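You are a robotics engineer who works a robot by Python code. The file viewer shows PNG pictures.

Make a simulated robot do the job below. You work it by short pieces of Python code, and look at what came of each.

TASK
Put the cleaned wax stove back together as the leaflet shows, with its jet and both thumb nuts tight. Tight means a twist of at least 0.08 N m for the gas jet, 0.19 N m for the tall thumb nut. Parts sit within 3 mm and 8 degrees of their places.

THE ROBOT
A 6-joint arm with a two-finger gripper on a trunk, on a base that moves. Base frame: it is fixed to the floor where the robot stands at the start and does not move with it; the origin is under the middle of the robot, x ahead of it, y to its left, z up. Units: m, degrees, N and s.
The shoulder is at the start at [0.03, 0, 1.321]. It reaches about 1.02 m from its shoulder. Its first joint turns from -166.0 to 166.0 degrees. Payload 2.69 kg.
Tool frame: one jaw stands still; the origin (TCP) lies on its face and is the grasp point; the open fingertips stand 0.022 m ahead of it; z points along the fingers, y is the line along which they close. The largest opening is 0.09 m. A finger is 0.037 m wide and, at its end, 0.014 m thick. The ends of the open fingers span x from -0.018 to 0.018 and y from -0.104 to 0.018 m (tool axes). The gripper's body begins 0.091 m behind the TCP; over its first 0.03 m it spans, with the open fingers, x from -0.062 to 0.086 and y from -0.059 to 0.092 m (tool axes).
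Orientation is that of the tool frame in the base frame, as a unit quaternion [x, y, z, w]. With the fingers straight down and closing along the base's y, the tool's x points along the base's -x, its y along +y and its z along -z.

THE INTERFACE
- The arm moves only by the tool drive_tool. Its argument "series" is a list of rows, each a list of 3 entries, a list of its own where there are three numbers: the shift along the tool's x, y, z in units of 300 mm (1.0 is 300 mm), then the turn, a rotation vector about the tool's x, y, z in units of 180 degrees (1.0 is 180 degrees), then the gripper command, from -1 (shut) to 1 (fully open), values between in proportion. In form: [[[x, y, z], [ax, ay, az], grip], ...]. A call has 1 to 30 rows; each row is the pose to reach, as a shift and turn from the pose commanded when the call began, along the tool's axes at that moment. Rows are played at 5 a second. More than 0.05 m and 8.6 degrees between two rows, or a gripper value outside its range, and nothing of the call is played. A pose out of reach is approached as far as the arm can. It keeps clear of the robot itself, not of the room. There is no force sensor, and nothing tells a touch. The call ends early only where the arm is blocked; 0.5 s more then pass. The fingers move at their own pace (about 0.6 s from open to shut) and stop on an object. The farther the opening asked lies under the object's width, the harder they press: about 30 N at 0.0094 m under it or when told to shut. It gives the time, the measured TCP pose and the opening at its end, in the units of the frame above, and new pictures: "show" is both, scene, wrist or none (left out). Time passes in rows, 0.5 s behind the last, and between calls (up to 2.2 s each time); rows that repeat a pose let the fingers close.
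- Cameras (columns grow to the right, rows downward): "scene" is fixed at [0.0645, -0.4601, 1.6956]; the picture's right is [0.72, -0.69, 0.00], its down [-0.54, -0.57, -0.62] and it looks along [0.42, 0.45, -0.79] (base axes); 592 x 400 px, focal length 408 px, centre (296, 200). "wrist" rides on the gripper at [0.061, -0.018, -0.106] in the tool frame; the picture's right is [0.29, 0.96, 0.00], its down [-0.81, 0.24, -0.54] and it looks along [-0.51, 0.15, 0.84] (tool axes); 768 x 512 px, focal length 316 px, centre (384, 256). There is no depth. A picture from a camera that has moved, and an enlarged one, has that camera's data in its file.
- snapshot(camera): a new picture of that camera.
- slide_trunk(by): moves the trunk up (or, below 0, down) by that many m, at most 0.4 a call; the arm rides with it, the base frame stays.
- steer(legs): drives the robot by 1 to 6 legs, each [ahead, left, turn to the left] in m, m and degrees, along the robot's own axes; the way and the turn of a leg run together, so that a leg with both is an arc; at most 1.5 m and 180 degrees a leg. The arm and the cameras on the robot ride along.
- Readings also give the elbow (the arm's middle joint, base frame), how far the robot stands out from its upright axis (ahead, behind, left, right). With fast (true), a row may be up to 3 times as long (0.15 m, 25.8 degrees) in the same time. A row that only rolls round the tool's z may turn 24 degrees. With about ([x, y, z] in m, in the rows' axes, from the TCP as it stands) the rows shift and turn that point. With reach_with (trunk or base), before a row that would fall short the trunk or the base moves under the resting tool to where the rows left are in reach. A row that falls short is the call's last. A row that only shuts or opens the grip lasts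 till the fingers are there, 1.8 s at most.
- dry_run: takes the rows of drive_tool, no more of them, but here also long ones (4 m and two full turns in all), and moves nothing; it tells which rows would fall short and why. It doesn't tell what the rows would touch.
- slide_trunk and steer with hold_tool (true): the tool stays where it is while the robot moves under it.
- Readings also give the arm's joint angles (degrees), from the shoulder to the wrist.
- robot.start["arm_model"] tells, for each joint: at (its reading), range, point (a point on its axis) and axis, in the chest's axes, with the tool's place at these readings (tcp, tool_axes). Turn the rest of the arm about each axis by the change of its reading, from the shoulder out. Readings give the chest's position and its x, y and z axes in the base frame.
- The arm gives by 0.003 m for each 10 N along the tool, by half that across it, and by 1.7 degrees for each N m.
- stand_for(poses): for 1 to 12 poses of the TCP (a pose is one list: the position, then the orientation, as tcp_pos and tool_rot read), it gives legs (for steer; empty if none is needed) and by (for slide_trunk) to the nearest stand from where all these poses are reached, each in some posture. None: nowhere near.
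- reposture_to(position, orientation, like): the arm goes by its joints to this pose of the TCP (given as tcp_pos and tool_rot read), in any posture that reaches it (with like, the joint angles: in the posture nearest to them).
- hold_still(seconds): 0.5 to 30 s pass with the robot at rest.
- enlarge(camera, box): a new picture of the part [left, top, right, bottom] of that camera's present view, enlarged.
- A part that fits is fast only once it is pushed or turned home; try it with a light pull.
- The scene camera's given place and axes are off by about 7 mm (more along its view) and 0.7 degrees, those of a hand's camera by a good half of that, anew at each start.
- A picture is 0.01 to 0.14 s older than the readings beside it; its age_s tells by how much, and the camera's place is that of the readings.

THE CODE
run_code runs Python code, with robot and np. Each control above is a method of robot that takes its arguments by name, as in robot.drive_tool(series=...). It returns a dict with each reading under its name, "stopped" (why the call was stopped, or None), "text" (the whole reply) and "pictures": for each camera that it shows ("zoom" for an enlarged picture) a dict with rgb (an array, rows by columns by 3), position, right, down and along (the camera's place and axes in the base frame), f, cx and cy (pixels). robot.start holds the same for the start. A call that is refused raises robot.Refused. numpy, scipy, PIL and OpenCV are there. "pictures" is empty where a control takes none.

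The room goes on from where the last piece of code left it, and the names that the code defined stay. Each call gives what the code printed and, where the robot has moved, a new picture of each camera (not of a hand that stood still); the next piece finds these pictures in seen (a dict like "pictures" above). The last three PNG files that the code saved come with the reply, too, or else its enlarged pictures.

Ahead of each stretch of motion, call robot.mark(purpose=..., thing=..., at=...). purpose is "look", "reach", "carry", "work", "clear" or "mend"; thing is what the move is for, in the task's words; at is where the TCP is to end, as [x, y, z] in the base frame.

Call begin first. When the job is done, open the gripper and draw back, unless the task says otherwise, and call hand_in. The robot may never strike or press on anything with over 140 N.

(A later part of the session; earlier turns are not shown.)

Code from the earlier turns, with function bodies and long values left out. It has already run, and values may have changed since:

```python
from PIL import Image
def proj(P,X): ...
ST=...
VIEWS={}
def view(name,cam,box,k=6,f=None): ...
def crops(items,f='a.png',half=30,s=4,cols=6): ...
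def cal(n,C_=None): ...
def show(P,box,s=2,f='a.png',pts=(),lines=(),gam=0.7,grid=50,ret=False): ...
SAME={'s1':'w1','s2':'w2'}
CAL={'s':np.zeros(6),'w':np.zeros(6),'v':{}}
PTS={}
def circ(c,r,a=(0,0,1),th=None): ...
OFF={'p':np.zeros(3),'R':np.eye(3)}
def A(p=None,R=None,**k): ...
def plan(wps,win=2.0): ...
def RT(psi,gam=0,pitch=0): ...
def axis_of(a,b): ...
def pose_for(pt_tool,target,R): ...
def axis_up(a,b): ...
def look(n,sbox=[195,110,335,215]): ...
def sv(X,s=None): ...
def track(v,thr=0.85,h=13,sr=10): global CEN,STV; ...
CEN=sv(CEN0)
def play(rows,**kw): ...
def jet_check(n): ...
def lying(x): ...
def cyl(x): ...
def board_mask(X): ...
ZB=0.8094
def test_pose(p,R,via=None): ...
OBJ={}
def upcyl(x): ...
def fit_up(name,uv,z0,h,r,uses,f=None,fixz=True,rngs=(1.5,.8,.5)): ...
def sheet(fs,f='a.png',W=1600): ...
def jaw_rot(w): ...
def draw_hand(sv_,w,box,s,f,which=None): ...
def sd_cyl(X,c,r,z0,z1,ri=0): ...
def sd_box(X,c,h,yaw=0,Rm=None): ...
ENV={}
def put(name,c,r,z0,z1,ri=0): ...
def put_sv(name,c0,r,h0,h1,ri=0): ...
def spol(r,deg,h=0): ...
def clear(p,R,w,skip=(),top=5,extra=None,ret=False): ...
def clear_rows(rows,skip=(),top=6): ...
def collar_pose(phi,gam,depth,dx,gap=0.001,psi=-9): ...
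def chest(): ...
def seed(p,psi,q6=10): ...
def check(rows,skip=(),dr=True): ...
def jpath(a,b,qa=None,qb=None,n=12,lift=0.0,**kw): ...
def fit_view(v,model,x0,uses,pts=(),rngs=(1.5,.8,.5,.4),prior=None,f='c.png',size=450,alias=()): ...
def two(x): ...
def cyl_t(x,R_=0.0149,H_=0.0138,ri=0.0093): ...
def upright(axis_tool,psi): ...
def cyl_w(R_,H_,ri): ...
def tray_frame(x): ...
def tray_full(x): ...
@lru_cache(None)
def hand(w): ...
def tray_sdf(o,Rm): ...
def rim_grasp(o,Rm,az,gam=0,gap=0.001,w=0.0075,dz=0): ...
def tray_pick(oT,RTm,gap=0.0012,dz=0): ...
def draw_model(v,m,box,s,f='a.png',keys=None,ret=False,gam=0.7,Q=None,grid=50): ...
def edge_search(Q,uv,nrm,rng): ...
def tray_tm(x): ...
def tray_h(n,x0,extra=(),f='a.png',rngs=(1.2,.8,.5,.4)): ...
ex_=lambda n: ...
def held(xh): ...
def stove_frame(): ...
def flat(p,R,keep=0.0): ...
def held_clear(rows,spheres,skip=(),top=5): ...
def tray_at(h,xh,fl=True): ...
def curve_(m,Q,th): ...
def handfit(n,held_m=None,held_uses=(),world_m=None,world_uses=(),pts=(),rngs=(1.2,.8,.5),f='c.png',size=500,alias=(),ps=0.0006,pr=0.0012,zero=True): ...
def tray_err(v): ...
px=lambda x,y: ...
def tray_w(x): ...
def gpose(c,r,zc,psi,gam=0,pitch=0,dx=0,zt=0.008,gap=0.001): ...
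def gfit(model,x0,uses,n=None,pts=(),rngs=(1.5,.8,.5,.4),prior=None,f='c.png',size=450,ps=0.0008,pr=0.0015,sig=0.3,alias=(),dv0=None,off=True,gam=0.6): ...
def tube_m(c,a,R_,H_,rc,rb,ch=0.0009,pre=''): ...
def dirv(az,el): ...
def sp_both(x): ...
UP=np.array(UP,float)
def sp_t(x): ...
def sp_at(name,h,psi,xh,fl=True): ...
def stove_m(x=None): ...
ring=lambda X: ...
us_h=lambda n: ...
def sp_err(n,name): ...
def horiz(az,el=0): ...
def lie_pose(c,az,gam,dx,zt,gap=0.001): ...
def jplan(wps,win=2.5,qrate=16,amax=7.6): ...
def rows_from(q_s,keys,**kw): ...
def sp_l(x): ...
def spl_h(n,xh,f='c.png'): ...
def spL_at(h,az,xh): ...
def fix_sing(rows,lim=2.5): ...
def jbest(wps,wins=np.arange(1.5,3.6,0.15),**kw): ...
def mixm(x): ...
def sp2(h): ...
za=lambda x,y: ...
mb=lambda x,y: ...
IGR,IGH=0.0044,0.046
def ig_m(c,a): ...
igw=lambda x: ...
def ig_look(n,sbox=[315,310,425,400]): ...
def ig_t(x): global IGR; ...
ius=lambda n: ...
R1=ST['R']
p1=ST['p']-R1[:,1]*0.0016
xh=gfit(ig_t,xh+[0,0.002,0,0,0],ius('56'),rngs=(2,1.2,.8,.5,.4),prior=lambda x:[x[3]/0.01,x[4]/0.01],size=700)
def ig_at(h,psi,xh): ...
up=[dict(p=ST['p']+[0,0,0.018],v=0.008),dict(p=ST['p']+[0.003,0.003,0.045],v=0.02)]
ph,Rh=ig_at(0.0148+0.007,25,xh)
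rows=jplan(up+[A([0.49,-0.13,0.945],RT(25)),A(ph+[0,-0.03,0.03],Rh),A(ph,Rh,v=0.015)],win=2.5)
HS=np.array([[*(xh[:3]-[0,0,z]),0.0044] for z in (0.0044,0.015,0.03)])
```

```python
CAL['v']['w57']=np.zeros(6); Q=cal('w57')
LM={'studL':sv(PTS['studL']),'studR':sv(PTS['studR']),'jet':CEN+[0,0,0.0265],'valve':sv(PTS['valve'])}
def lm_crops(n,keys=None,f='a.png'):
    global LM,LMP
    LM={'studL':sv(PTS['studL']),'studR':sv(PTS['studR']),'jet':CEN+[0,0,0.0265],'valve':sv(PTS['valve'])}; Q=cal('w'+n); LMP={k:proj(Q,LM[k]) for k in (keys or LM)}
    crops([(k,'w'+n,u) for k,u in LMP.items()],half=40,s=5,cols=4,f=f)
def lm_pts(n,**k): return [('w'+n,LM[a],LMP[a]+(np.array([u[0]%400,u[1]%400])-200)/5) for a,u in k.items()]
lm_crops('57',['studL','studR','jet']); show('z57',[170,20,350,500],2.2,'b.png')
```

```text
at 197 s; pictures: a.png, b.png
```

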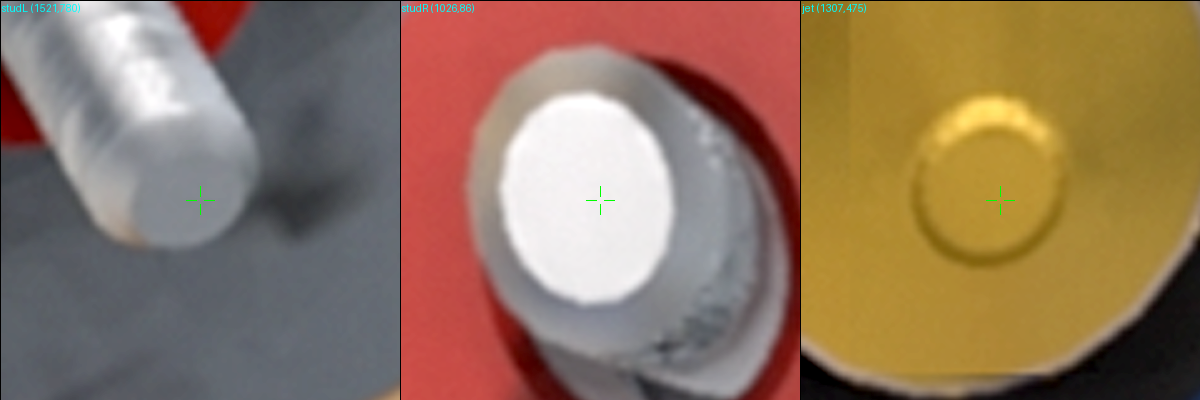

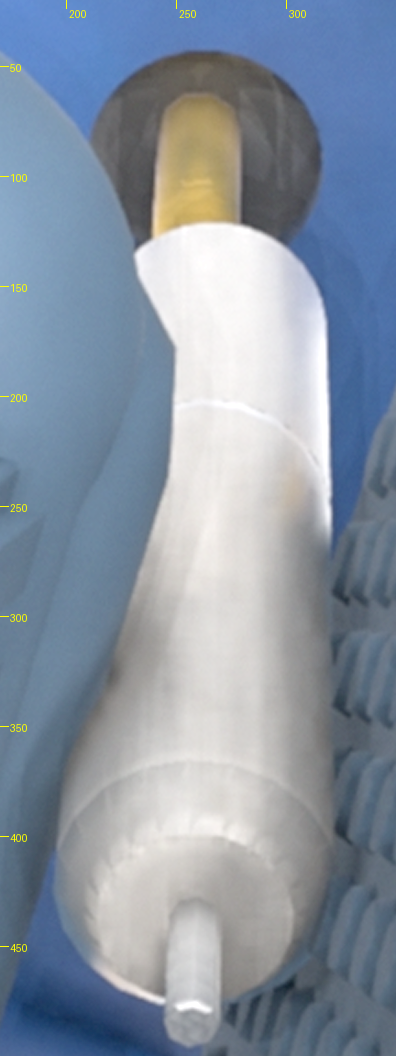

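```python
def igmix(x): return {**stove_m(),**{'h'+k:v for k,v in ig_t(x).items()}}
us=[('t:z57','hbot',(-60,45)),('t:z57','hsh','all'),('t:z57','hring',(-50,15)),('t:z57','hel','all'),('t:z57','hside','all'),('t:s57','hside','all'),('t:s57','hbot',(-80,80)),('t:s57','hel','all')]
xh=gfit(igmix,xh,us,'57',alias=('z57',),pts=lm_pts('57',studL=(185,201),studR=(587,198),jet=(989,192)),rngs=(1.2,.8,.5,.3),prior=lambda x:[x[3]/0.02,x[4]/0.02],size=700)
p,R=cal('w57')['tool']; print('foot - pin top',((p+R@xh[:3]-sv(PTS['pin']))*1000).round(2),'axis',R@axis_of(xh[3],xh[4]))
a=show('s57',[330,300,390,370],10,lines=[curve_(stove_m()['pin'],cal('s57'),np.r_[1+np.linspace(0,1,30),-1-np.linspace(0,1,30)])],pts=[proj(cal('s57'),sv(PTS['pin']))],ret=True,grid=0)
b=show('z57',[210,30,330,170],5,lines=[curve_(stove_m()['pin'],cal('z57'),np.r_[1+np.linspace(0,1,30),-1-np.linspace(0,1,30)]),proj(cal('z57'),circ(sv(PTS['pin'])*[1,1,0]+[0,0,CEN[2]],0.0015,UP,np.linspace(0,6.28,40)))],ret=True,grid=0)
out=Image.new('RGB',(1200,700)); out.paste(a,(0,0)); out.paste(b,(600,0)); out.save('a.png')
```

```text
fit [ 0.001  -0.0043  0.043   0.0017  0.0088] res 0.039 dv [-0.17  0.3   0.29] [-0.    0.01  0.04]
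  pts [[0.1, -0.2], [0.0, -0.0], [-0.0, 0.1]]
OFF [ 0.41 -1.07  0.4 ] [0.29 0.08 0.28]
foot - pin top [-0.33  0.71  7.24] axis [ 0.0024 -0.0064  1.    ]
at 197 s; pictures: c.png, a.png
```

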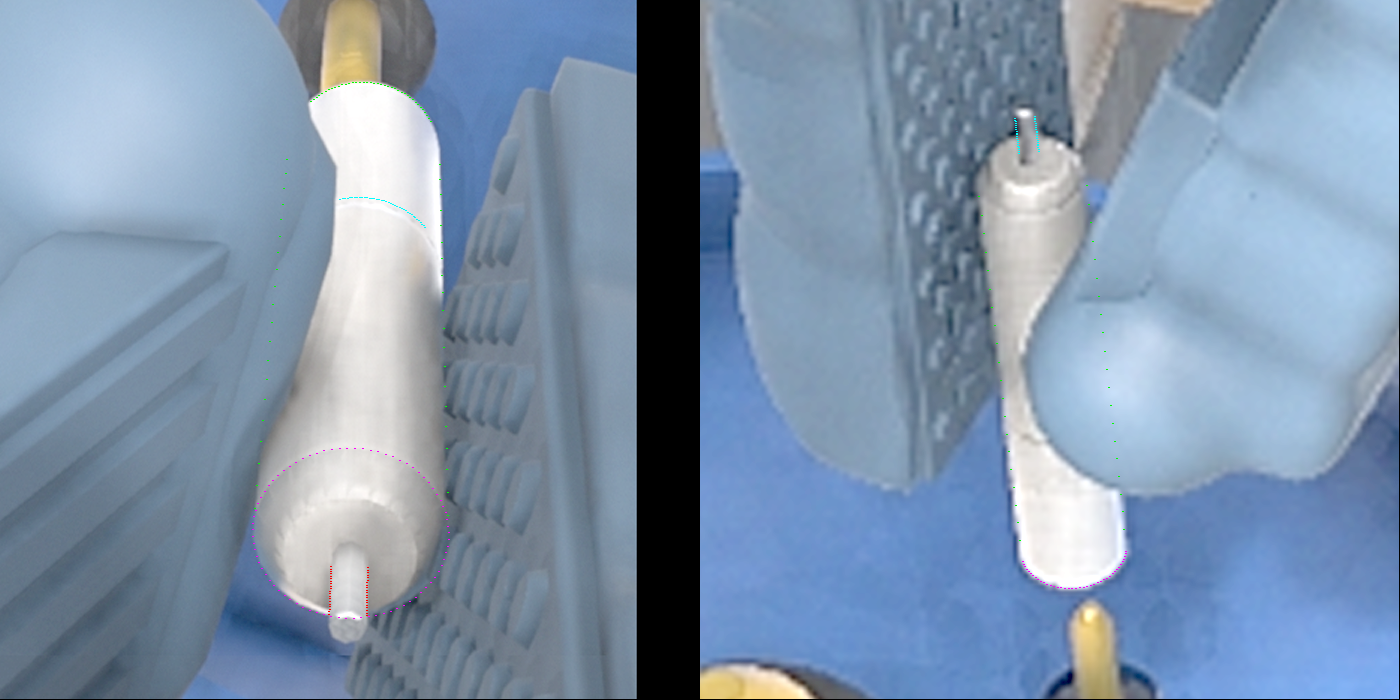

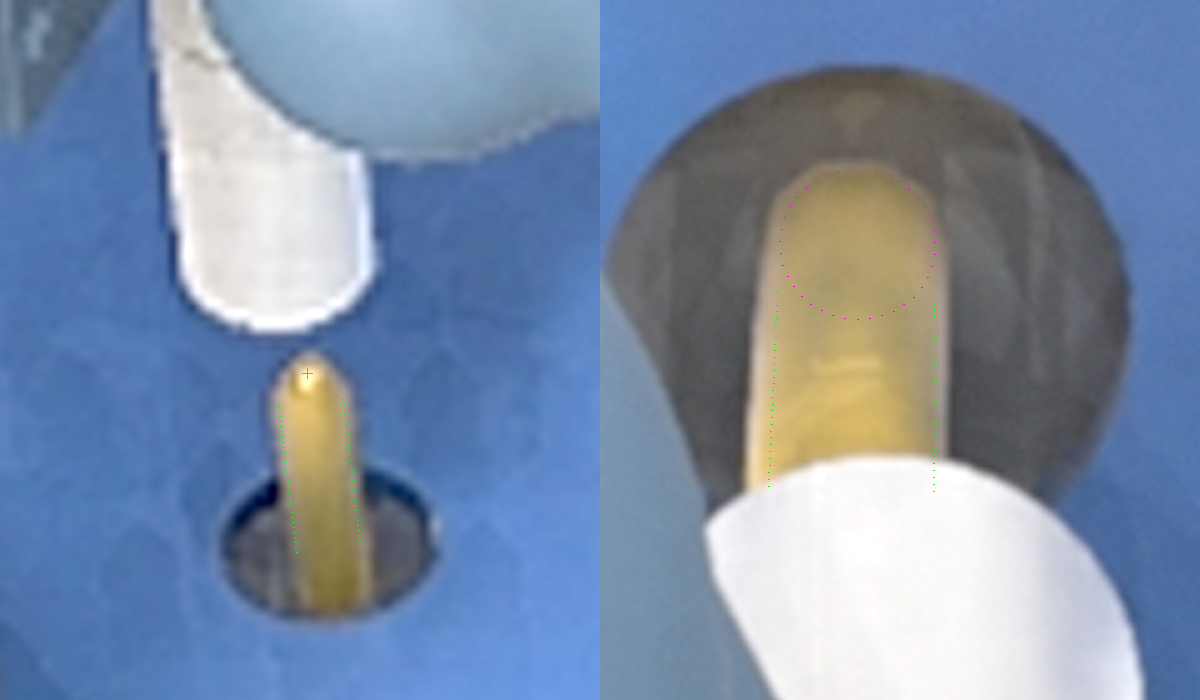

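```python
rows=plan([A(*ig_at(0.017,25,xh),n=1.5),A(*ig_at(0.010,25,xh),v=0.003),A(*ig_at(0.004,25,xh),v=0.004)]); check(rows,dr=False); play(rows)
ig_look('58',[195,110,335,215]); track('s58')
def ig_check(n,xh):
    CAL['v']['w'+n]=CAL['v']['w57'].copy(); CAL['v']['z'+n]=CAL['v']['w57'].copy()
    x=gfit(ig_t,xh,[('t:z'+n,'bot',(-60,45)),('t:z'+n,'sh','all'),('t:z'+n,'el','all'),('t:z'+n,'side','all')],rngs=(1.2,.8,.5,.3),prior=lambda x:np.r_[(x[3:]-xh[3:])/0.01,(x[0]-xh[0])/0.0002],f=None)
    xw=gfit(lambda x:ig_m(x[:3],axis_up(x[3],x[4])),np.r_[cal('w'+n)['tool'][0]+cal('w'+n)['tool'][1]@x[:3],0,0],[('s'+n,'side','all'),('s'+n,'sh',(-80,80)),('s'+n,'el','all'),('s'+n,'top','far')],rngs=(1.2,.8,.5),prior=lambda x:np.r_[x[3:]/0.005,(x[:2]-sv(PTS['pin'])[:2])/0.0001],f=None)
    print('foot height mm %.2f'%((xw[2]-CEN[2])*1000))
    a=show('s'+n,[300,250,420,390],7,ret=True,grid=0); b=show('z'+n,[170,20,350,500],2.04,ret=True,grid=0)
    out=Image.new('RGB',(1220,980)); out.paste(a,(0,0)); out.paste(b,(840,0)); out.save('a.png'); return x
xh2=ig_check('58',xh)
```

```text
8 rows; q min [-21.  60.   0. 101.   0.  17.  -5.] max [-21.  62.   0. 102.   1.  19.  -4.] end [-21.  62.   0. 101.   0.  17.  -4.] max step [0. 0. 0. 0. 0. 0. 1.] err 0.0
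path: jet/fixed 5.1 @7  pin/fixed 10.3 @7  collar/fixed 10.8 @7  trayf/fixed 22.6 @7  stove/fixed 24.6 @7  trayw/bump 28.2 @7
t 198.5 tcp [0.5223 0.1903 0.8906] yaw 24.7 open 0.0077 | meas-cmd mm [-0.1 -2.2  1.3] deg [ 0.21 -0.15 -0.01] q [-20.9, 61.8, 0.0, 101.2, 1.5, 16.7, -5.2] 
stove shift mm [-10.94 -18.14] turn deg -1.24 33 feat, res 0.23
fit [ 0.001  -0.0042  0.0431  0.0033  0.0063] res 0.018
fit [ 0.5236  0.1874  0.8456  0.0036 -0.0034] res 0.064
foot height mm 2.99
at 199 s; pictures: scene, wrist, a.png
```

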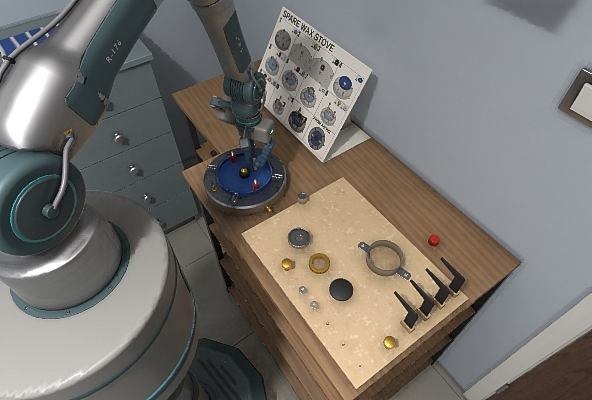

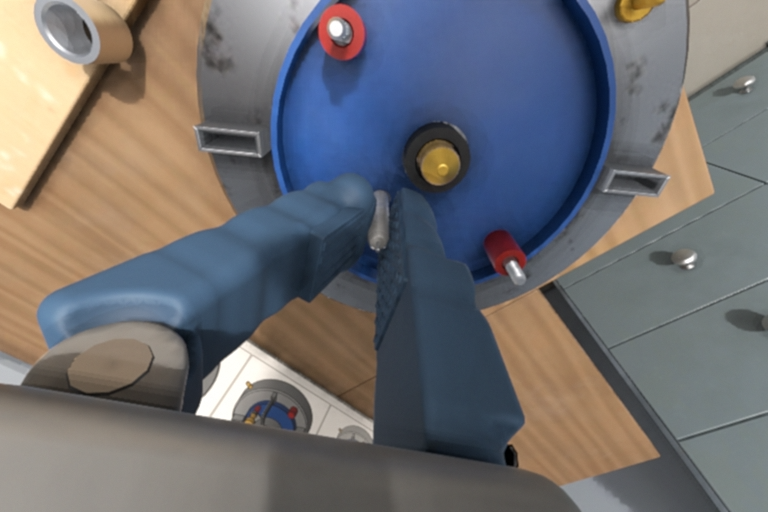

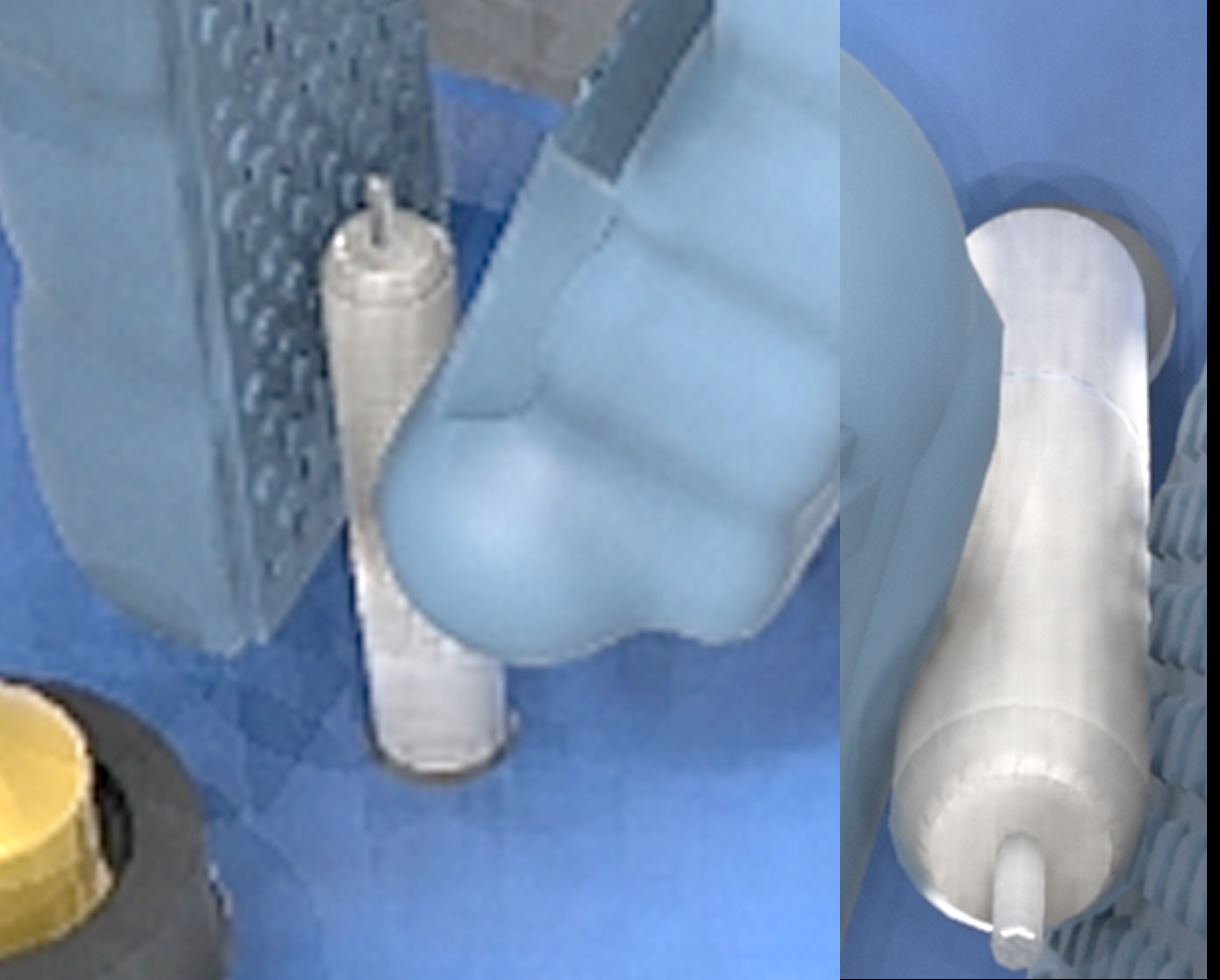

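```python
R1=ST['R']; p1=ST['p']+R1[:,1]*0.0007
play([(p1+[0,0,-0.001],R1,0.002),(p1+[0,0,-0.0035],R1,0.002),(p1+[0,0,-0.006],R1,0.002),(p1+[0,0,-0.0078],R1,0.002)])
ig_look('59',[195,110,335,215]); track('s59'); xh2=ig_check('59',xh2)
```

```text
t 199.5 tcp [0.5219 0.1898 0.888 ] yaw 24.7 open 0.007 | meas-cmd mm [-0.2 -3.3  6.5] deg [ 0.08 -0.06 -0.01] q [-21.0, 62.4, 0.0, 100.5, 0.9, 17.0, -4.5] 
stove shift mm [-10.93 -18.16] turn deg -1.25 33 feat, res 0.19
fit [ 0.001  -0.0042  0.0431  0.0033  0.0077] res 0.015
fit [ 0.5234  0.1875  0.8436 -0.005   0.0022] res 0.075
foot height mm 0.97
at 200 s; pictures: scene, wrist, a.png
```

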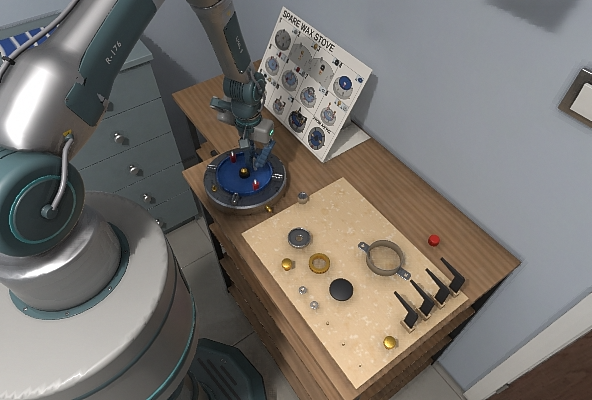

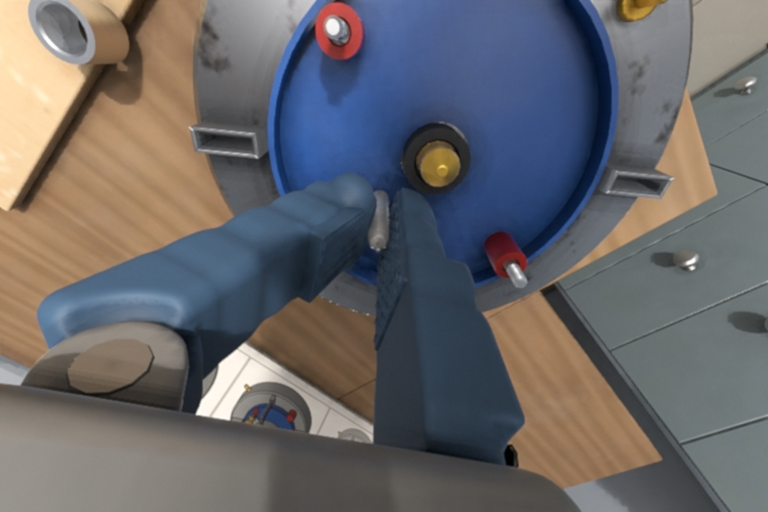

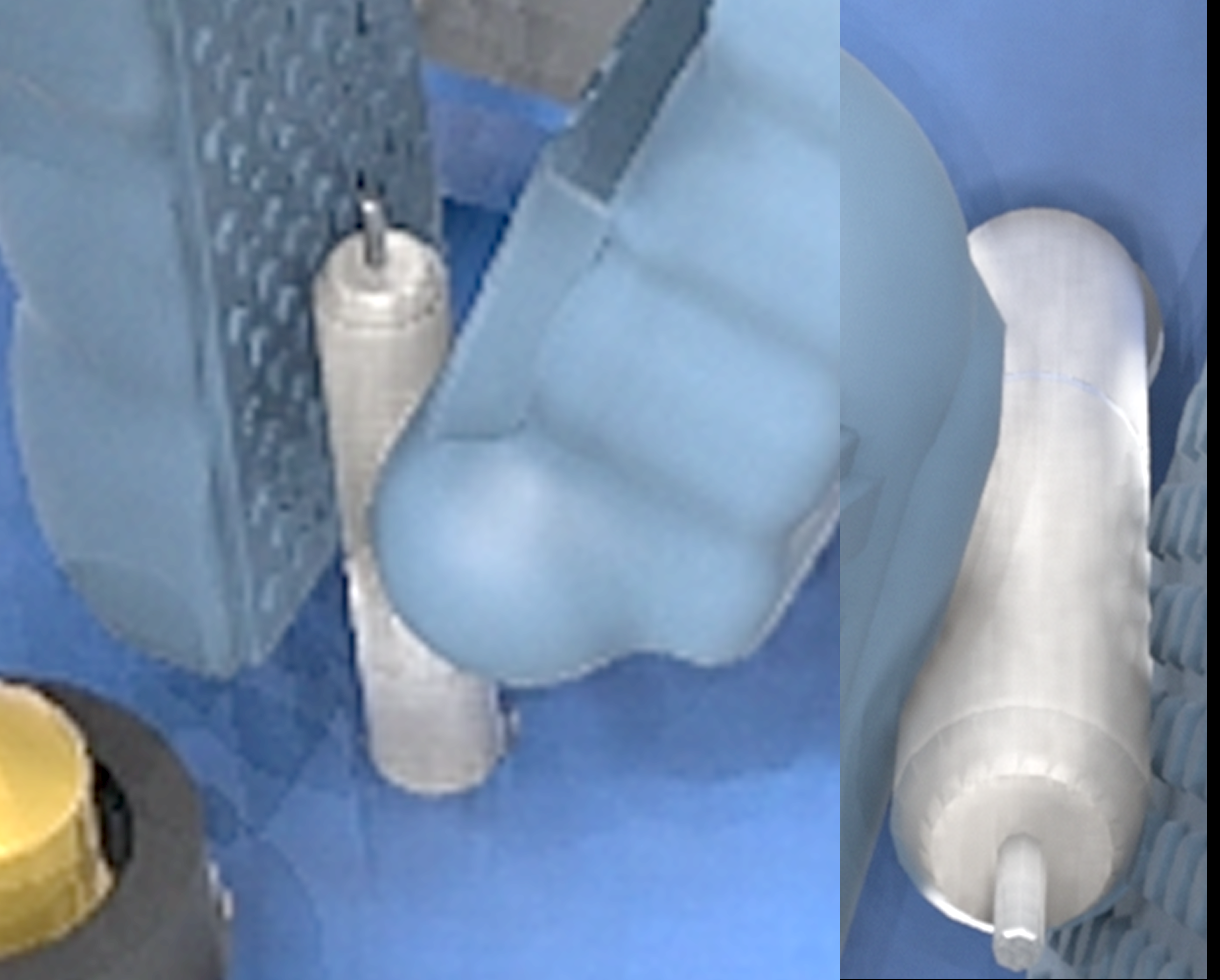

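```python
xp=gfit(lambda x:{'h':((x[0],x[1],0.8448),x[2],UP)},[*sv(PTS['pin'])[:2]+[0.0004,0.0005],0.005],[('s57','h','all'),('s51','h','all'),('z57','h',(-100,60))],f=None)
xf=gfit(lambda x:ig_m([x[0],x[1],0.8448],UP),sv(PTS['pin'])[:2],[('s59','bot',(-85,85)),('s59','sidelo','all')],rngs=(1,.6,.4),size=600)
print('hole-pin',(xp[:2]-sv(PTS['pin'])[:2])*1000,'foot-pin',(xf-sv(PTS['pin'])[:2])*1000)
p,R=cal('w59')['tool']; print('by hand',(p+R@xh2[:3]-sv(PTS['pin']))*1000)
```

```text
fit [0.524  0.1881 0.0051] res 0.029
fit [0.5231 0.1874] res 0.027
hole-pin [0.4459 0.6787] foot-pin [-0.451  -0.0746]
by hand [ -0.5293  -1.2201 -12.3391]
at 200 s; pictures: c.png
```

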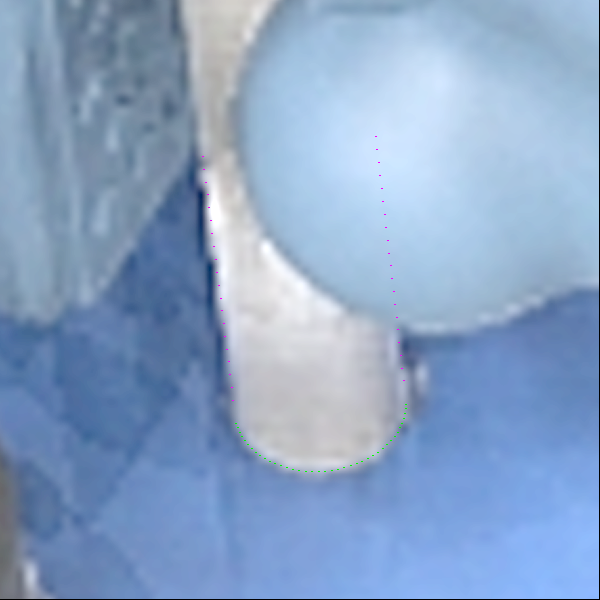

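```python
robot.mark(purpose='work',thing='igniter',at=[0.523,0.191,0.886])
R1=ST['R']; p0=ST['p'].copy(); s_=np.array([0.0012,0.0012,0])
play([(p0+s_*0.5+[0,0,0.005],R1,0.002),(p0+s_+[0,0,0.0058],R1,0.002),(p0+s_+[0,0,0.004],R1,0.002),(p0+s_+[0,0,0.001],R1,0.002),(p0+s_+[0,0,-0.0005],R1,0.002)])
ig_look('60',[195,110,335,215]); track('s60'); xh2=ig_check('60',xh2)
```

```text
t 200.8 tcp [0.523  0.191  0.8863] yaw 24.7 open 0.007 | meas-cmd mm [-0.3 -3.3  5.3] deg [ 0.1  -0.17 -0.01] q [-21.1, 62.6, 0.0, 100.3, 0.9, 16.9, -4.5] 
stove shift mm [-10.9  -18.04] turn deg -1.18 34 feat, res 0.20
fit [ 0.0008 -0.0041  0.042   0.021   0.0003] res 0.035
fit [ 0.5236  0.1876  0.8447  0.0016 -0.001 ] res 0.079
foot height mm 2.14
at 201 s; pictures: scene, wrist, a.png
```

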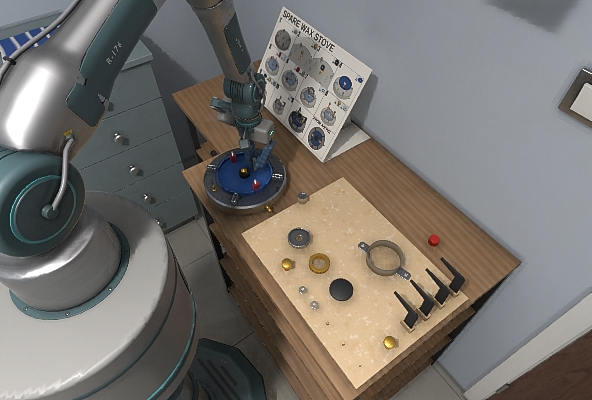

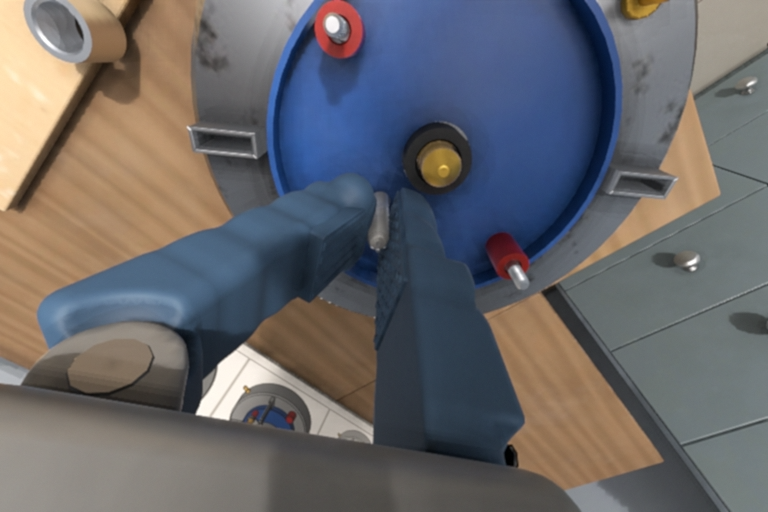

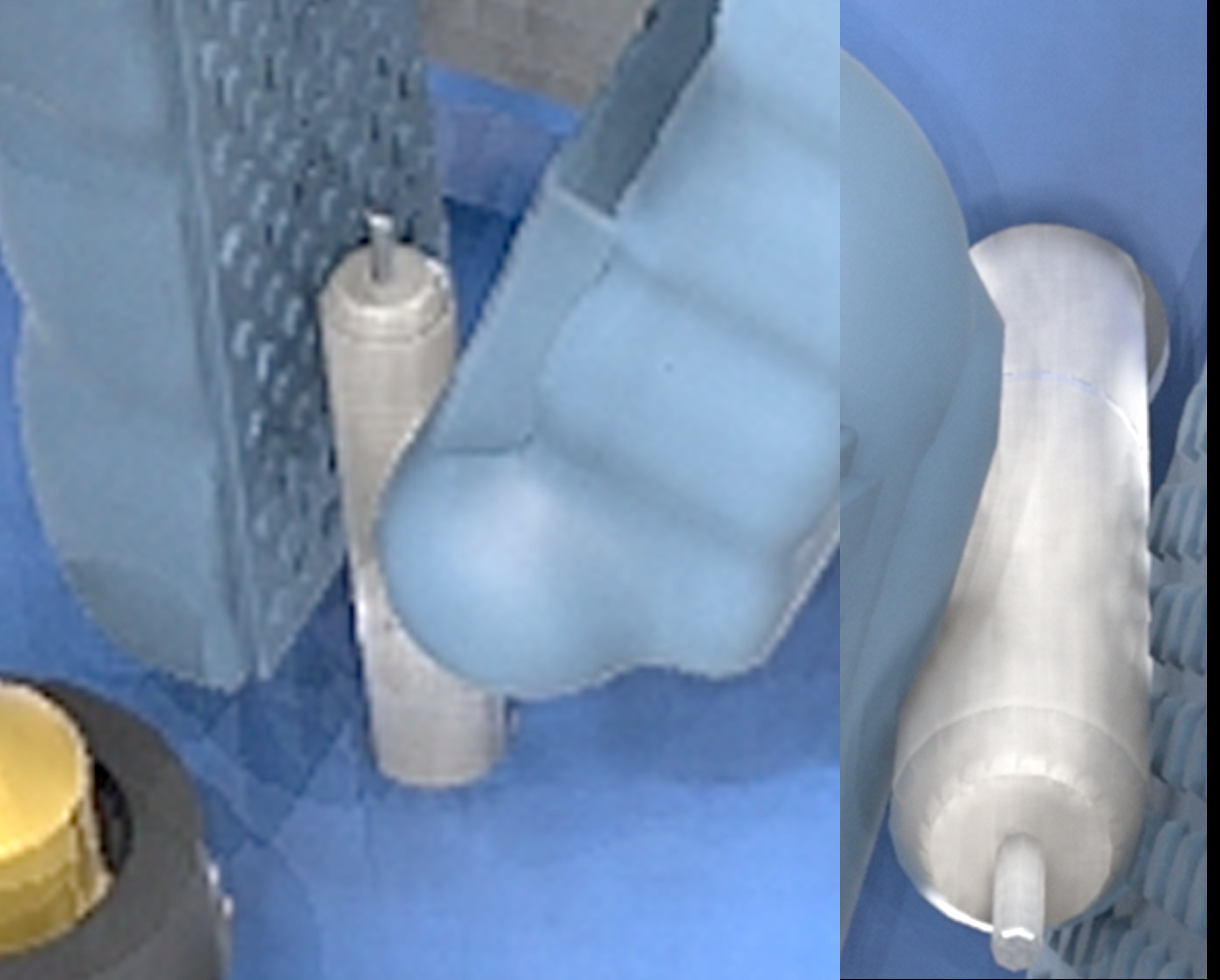

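```python
print(OBJ['tube'],OBJ['knob'])
view('z60t','wrist',[20,0,140,80],6); CAL['v']['z60t']=CAL['v']['w60'].copy(); view('m3','scene',[285,180,325,215],6)
def tb_w(x): return tube_m([x[0],x[1],x[2]-x[4]/2],UP,x[3],x[4],x[5],x[6],ch=0.0012)
x0=[0.5612,0.0353,0.830,0.0128,0.0206,0.0102,0.009]
xtb=gfit(tb_w,x0,[('m3','top','all'),('m3','side','all'),('m3','bot','near'),('m3','ch','all'),('w57','top','all'),('w57','side','all'),('w57','bot','near'),('w57','ch','all'),('w57','in','far')],size=600)
show('z60t',[0,0,720,480],1.6,'a.png'); show('m3',[0,0,240,210],4,'b.png')
```

```text
[0.5576 0.0328 0.8094 0.8359 0.0128] [ 0.7083 -0.2893  0.7977  0.821   0.0132]
fit [0.5604 0.0358 0.8308 0.0129 0.0221 0.0101 0.0092] res 0.019
at 201 s; pictures: c.png, a.png, b.png
```

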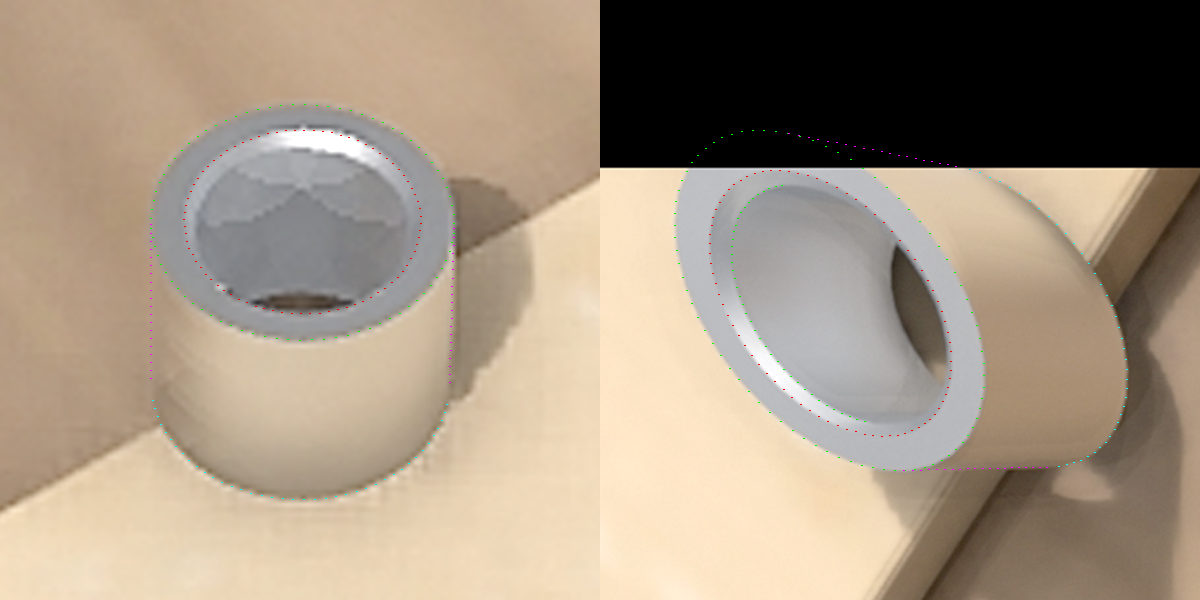

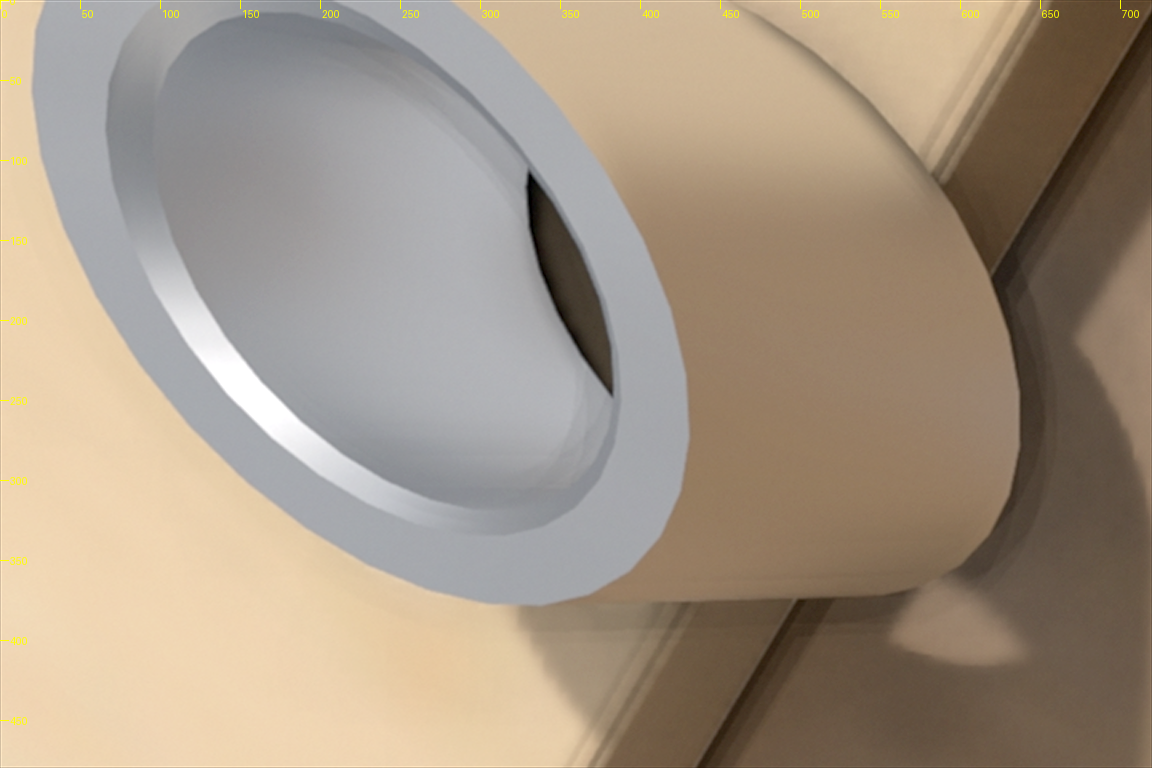

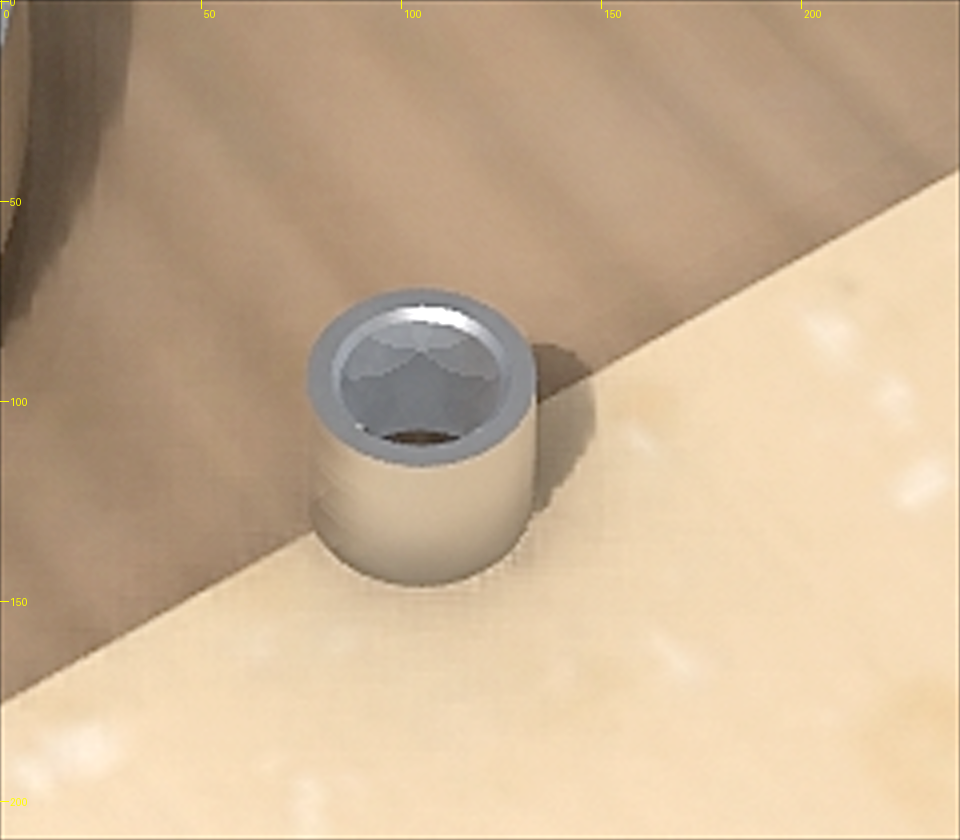

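```python
put_sv('ign',PTS['pin'],0.0044,0,0.046); put_sv('ignel',PTS['pin'],0.001,0,0.052)
TB=xtb[:2].copy(); TBR,TBH=0.0129,0.022; put('tube',TB,TBR,ZB,ZB+TBH)
for psi in (-9,5,20):
    p,R=gpose(CEN,TBR,CEN[2]+0.014+TBH,psi,zt=0.005,gap=0); print(psi,end=' '); clear(p,R,0.031,top=5)
pg,Rg=gpose(TB,TBR,ZB+TBH,0,zt=0.005,gap=0.001); clear(pg,Rg,0.031,top=4)
robot.mark(purpose='clear',thing='igniter',at=[0.522,0.192,0.925])
R1=ST['R']; p1=ST['p']+[0,0,0.004]
play([(p1,R1,0.002),(p1,R1,0.014),(p1+R1[:,1]*0.002+[0,0,0.001],R1,0.014)])
look('61'); track('s61')
Q=cal('s61'); s_=sv(PTS['pin'])
crops([('ign tip','s61',proj(Q,[s_[0],s_[1],CEN[2]+0.0517])),('top','s61',proj(Q,[s_[0],s_[1],CEN[2]+0.046]))],half=30,s=10)
```

```text
-9 jet/fixed 3.4  collar/fixed 4.5  spR/bump 10.4  studR/back 11.5  trayf/fixed 16.5
5 jet/fixed 3.4  collar/fixed 4.5  spR/bump 9.6  studR/back 10.5  ign/tip 16.3
20 jet/fixed 3.4  collar/fixed 4.5  ign/tip 8.2  ignel/tip 11.6  spR/bump 13.5
tube/fixed 0.5  board/edge 6.8  table/fixed 16.2  stove/fixed 23.2
t 201.9 tcp [0.5221 0.1949 0.8861] yaw 24.7 open 0.0141 | meas-cmd mm [-0.3 -1.3  0.1] deg [ 0.08 -0.06 -0.01] q [-21.4, 62.4, 0.0, 100.6, 0.9, 17.0, -4.1] 
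stove shift mm [-11.   -18.04] turn deg -1.17 33 feat, res 0.21
at 202 s; pictures: scene, wrist, a.png
```

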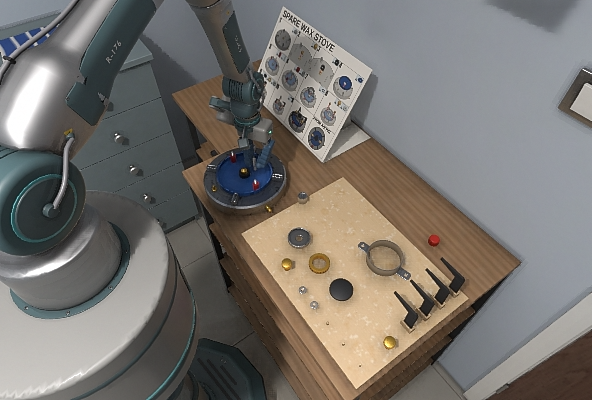

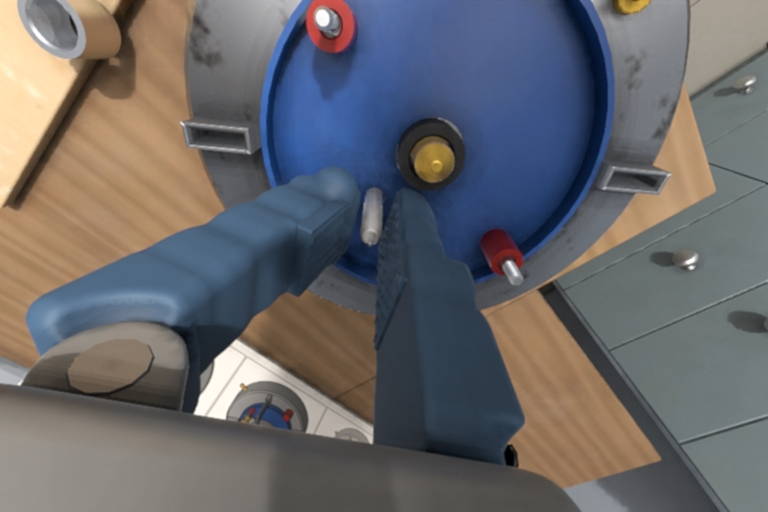

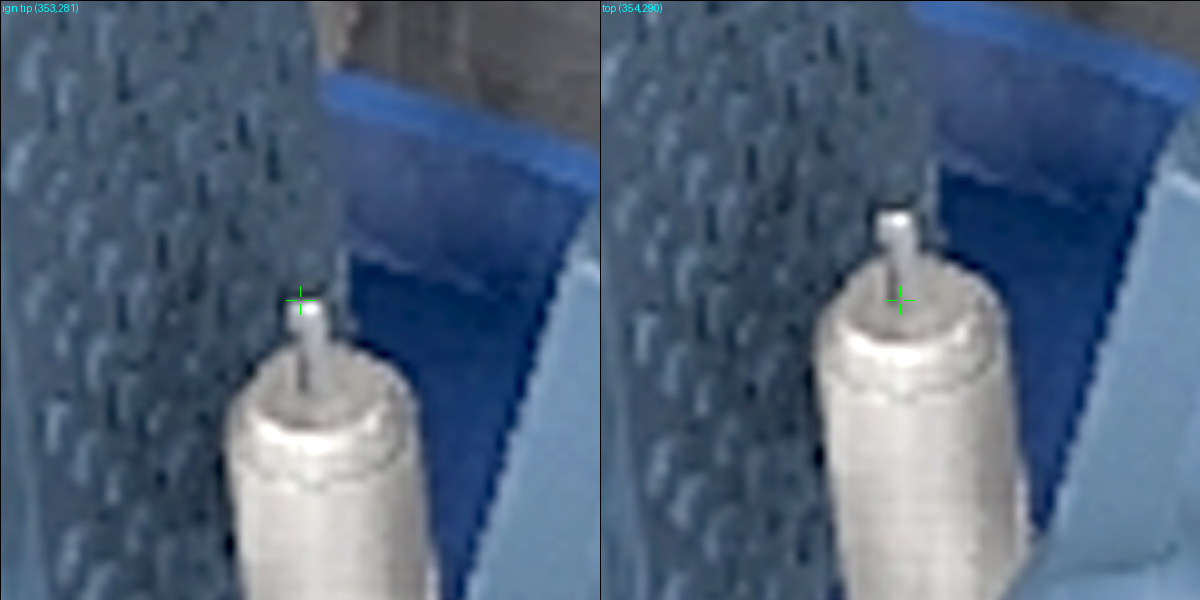

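```python
up=dict(p=ST['p']+[0,0,0.04],v=0.018)
OFF['p']=np.array([0.0004,-0.0015,0.0008]); OFF['R']=np.eye(3)
ph=pg+[0,0,0.024]+Rg[:,1]*0.0015
rows=jplan([up,A([0.55,0.09,0.92],RT(8),w=0.032),A(ph+[0,0.005,0.02],Rg),A(ph,Rg,v=0.015)],win=2.2); check(rows)
robot.mark(purpose='reach',thing='tube',at=[float(v) for v in pg])
play(rows); look('62',[255,150,355,230])
tbm=lambda x:tube_m([x[0],x[1],ZB+TBH/2],UP,TBR,TBH,0.0101,0.0092,ch=0.0012)
gfit(tbm,TB,[('m3','top','all'),('m3','side','all'),('m3','bot','near'),('w62','top','all'),('w62','side','all'),('w62','bot',(-70,70)),('w62','ch','all'),('w62','in','far')],'62',rngs=(2.5,1.5,.8,.5),ps=0.0015,size=600)
```

```text
10 rows, max turn 6.4 q min [-22.  58.   0.  98.  -0.  16.  -3.] max [ -6.  66.   0. 103.   0.  20.   6.] end [-6. 66.  0. 98. -0. 16.  6.]
10 rows; q min [-22.  58.   0.  98.  -0.  16.  -3.] max [ -6.  66.   0. 103.   0.  20.   6.] end [-6. 66.  0. 98. -0. 16.  6.] max step [4. 3. 0. 2. 0. 1. 2.] err 0.0
path: ignel/fixed 1.4 @2  ign/fixed 1.9 @0  jet/fixed 6.1 @0  tube/fixed 7.4 @9  collar/fixed 11.8 @0  pin/fixed 12.3 @0
every row is in reach
t 204.4 tcp [0.5596 0.0478 0.8596] yaw 0.3 open 0.0321 | meas-cmd mm [-0.4 -4.9  0. ] deg [-0.23  0.11  0.34] q [-5.4, 66.0, 0.0, 98.0, -0.8, 15.8, 5.7] 
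fit [0.5601 0.0354] res 0.017 dv [-0.49  1.55  0.99] [ 0.   -0.01 -0.  ]
OFF [-0.67 -2.85  0.6 ] [-0.15  0.11  0.37]
at 204 s; pictures: scene, wrist, c.png
```

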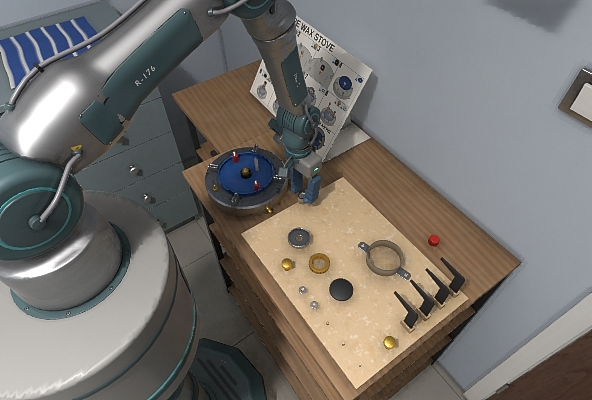

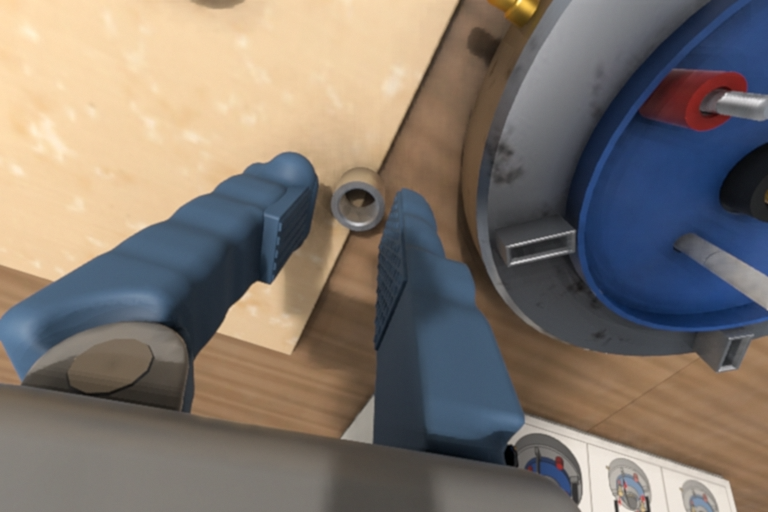

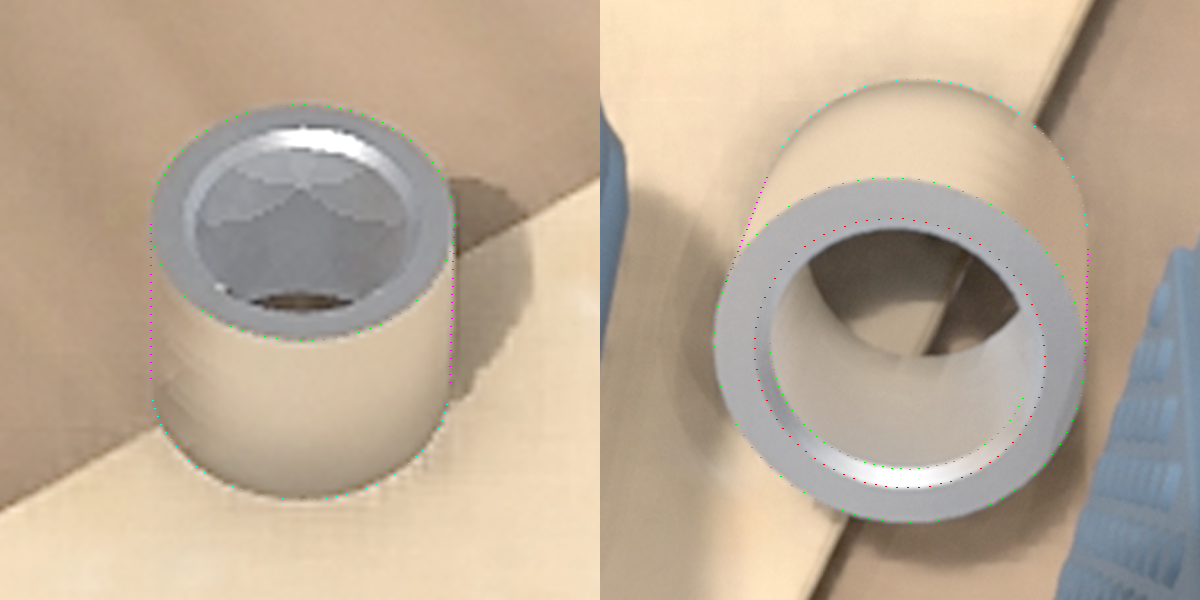

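```python
TB=np.array([0.5601,0.0354]); pg,Rg=gpose(TB,TBR,ZB+TBH,0,zt=0.005,gap=0.0008)
rows=plan([A(pg+[0,0,0.016]+Rg[:,1]*0.0005,Rg,v=0.006),A(pg,Rg,v=0.008)]); play(rows); look('63',[255,150,355,230])
def tb_t(x): return tube_m(x[:3],axis_of(x[3],x[4]),TBR,TBH,0.0101,0.0092,ch=0.0012)
tus=lambda n:[('t:w'+n,'top',(-70,70)),('t:w'+n,'top','far'),('t:w'+n,'bot',(-45,45)),('t:w'+n,'ch','all'),('t:w'+n,'in','far'),('t:w'+n,'inb',(140,220))]
xh=gfit(tb_t,[0,-0.015,0.016,0,0],tus('63'),rngs=(2.5,1.5,.8,.5),prior=lambda x:[x[3]/0.003,x[4]/0.003],size=600)
```

```text
t 206.0 tcp [0.5623 0.0498 0.8373] yaw -0.1 open 0.0321 | meas-cmd mm [ 1.5 -2.1  1.5] deg [-0.04 -0.23  0.26] q [-5.3, 69.2, 0.0, 95.8, 0.4, 14.6, 5.0] 
fit [ 0.0016 -0.0153  0.0163 -0.0032  0.001 ] res 0.020
at 206 s; pictures: scene, wrist, c.png
```

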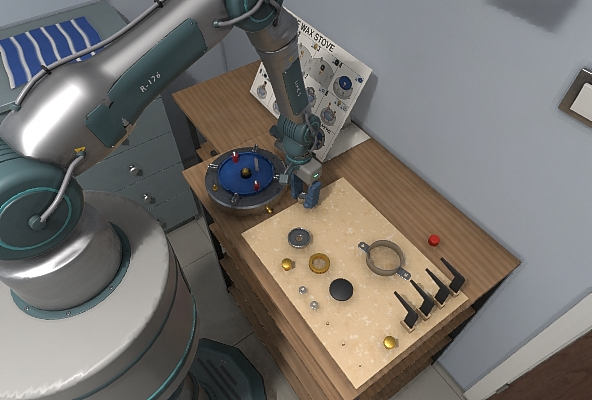

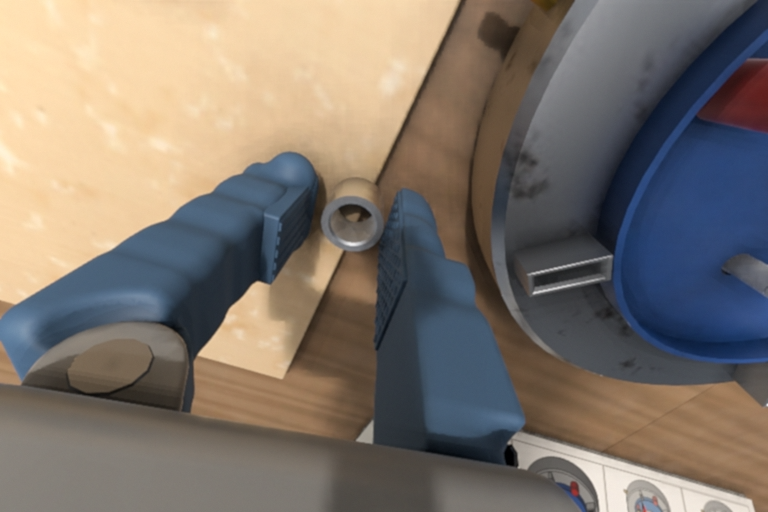

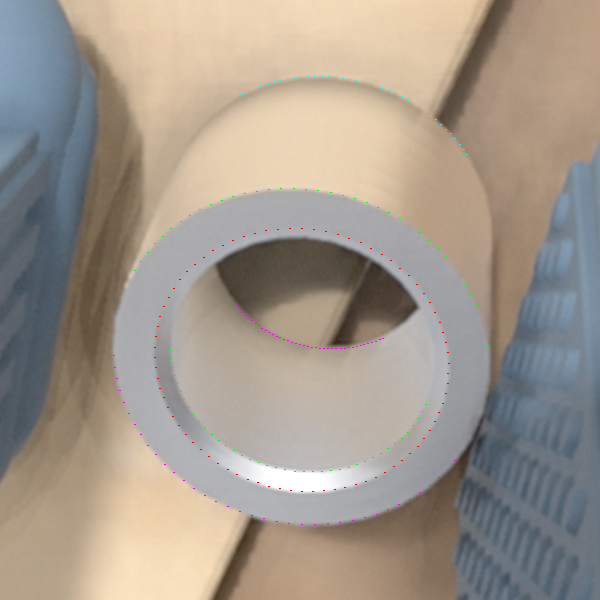

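```python
R1=ST['R']; p1=ST['p']-R1[:,1]*0.0022
play([(p1,R1,0.032),(p1,R1,0.028),(p1,R1,0.0245),(p1,R1,0.020),(p1,R1,0.020)])
look('64',[255,150,355,230]); xh=gfit(tb_t,xh+[0,0.0028,0,0,0],tus('64'),rngs=(1.5,.8,.5),prior=lambda x:[x[3]/0.01,x[4]/0.01],size=600)
```

```text
t 208.2 tcp [0.5609 0.0476 0.8365] yaw -0.1 open 0.0249 | meas-cmd mm [ 0.1 -2.1  0.7] deg [-0.03 -0.    0.26] q [-5.1, 69.2, 0.0, 95.7, 0.2, 14.9, 5.0] 
fit [ 0.0006 -0.0128  0.0165 -0.0071  0.008 ] res 0.028
at 208 s; pictures: scene, wrist, c.png
```

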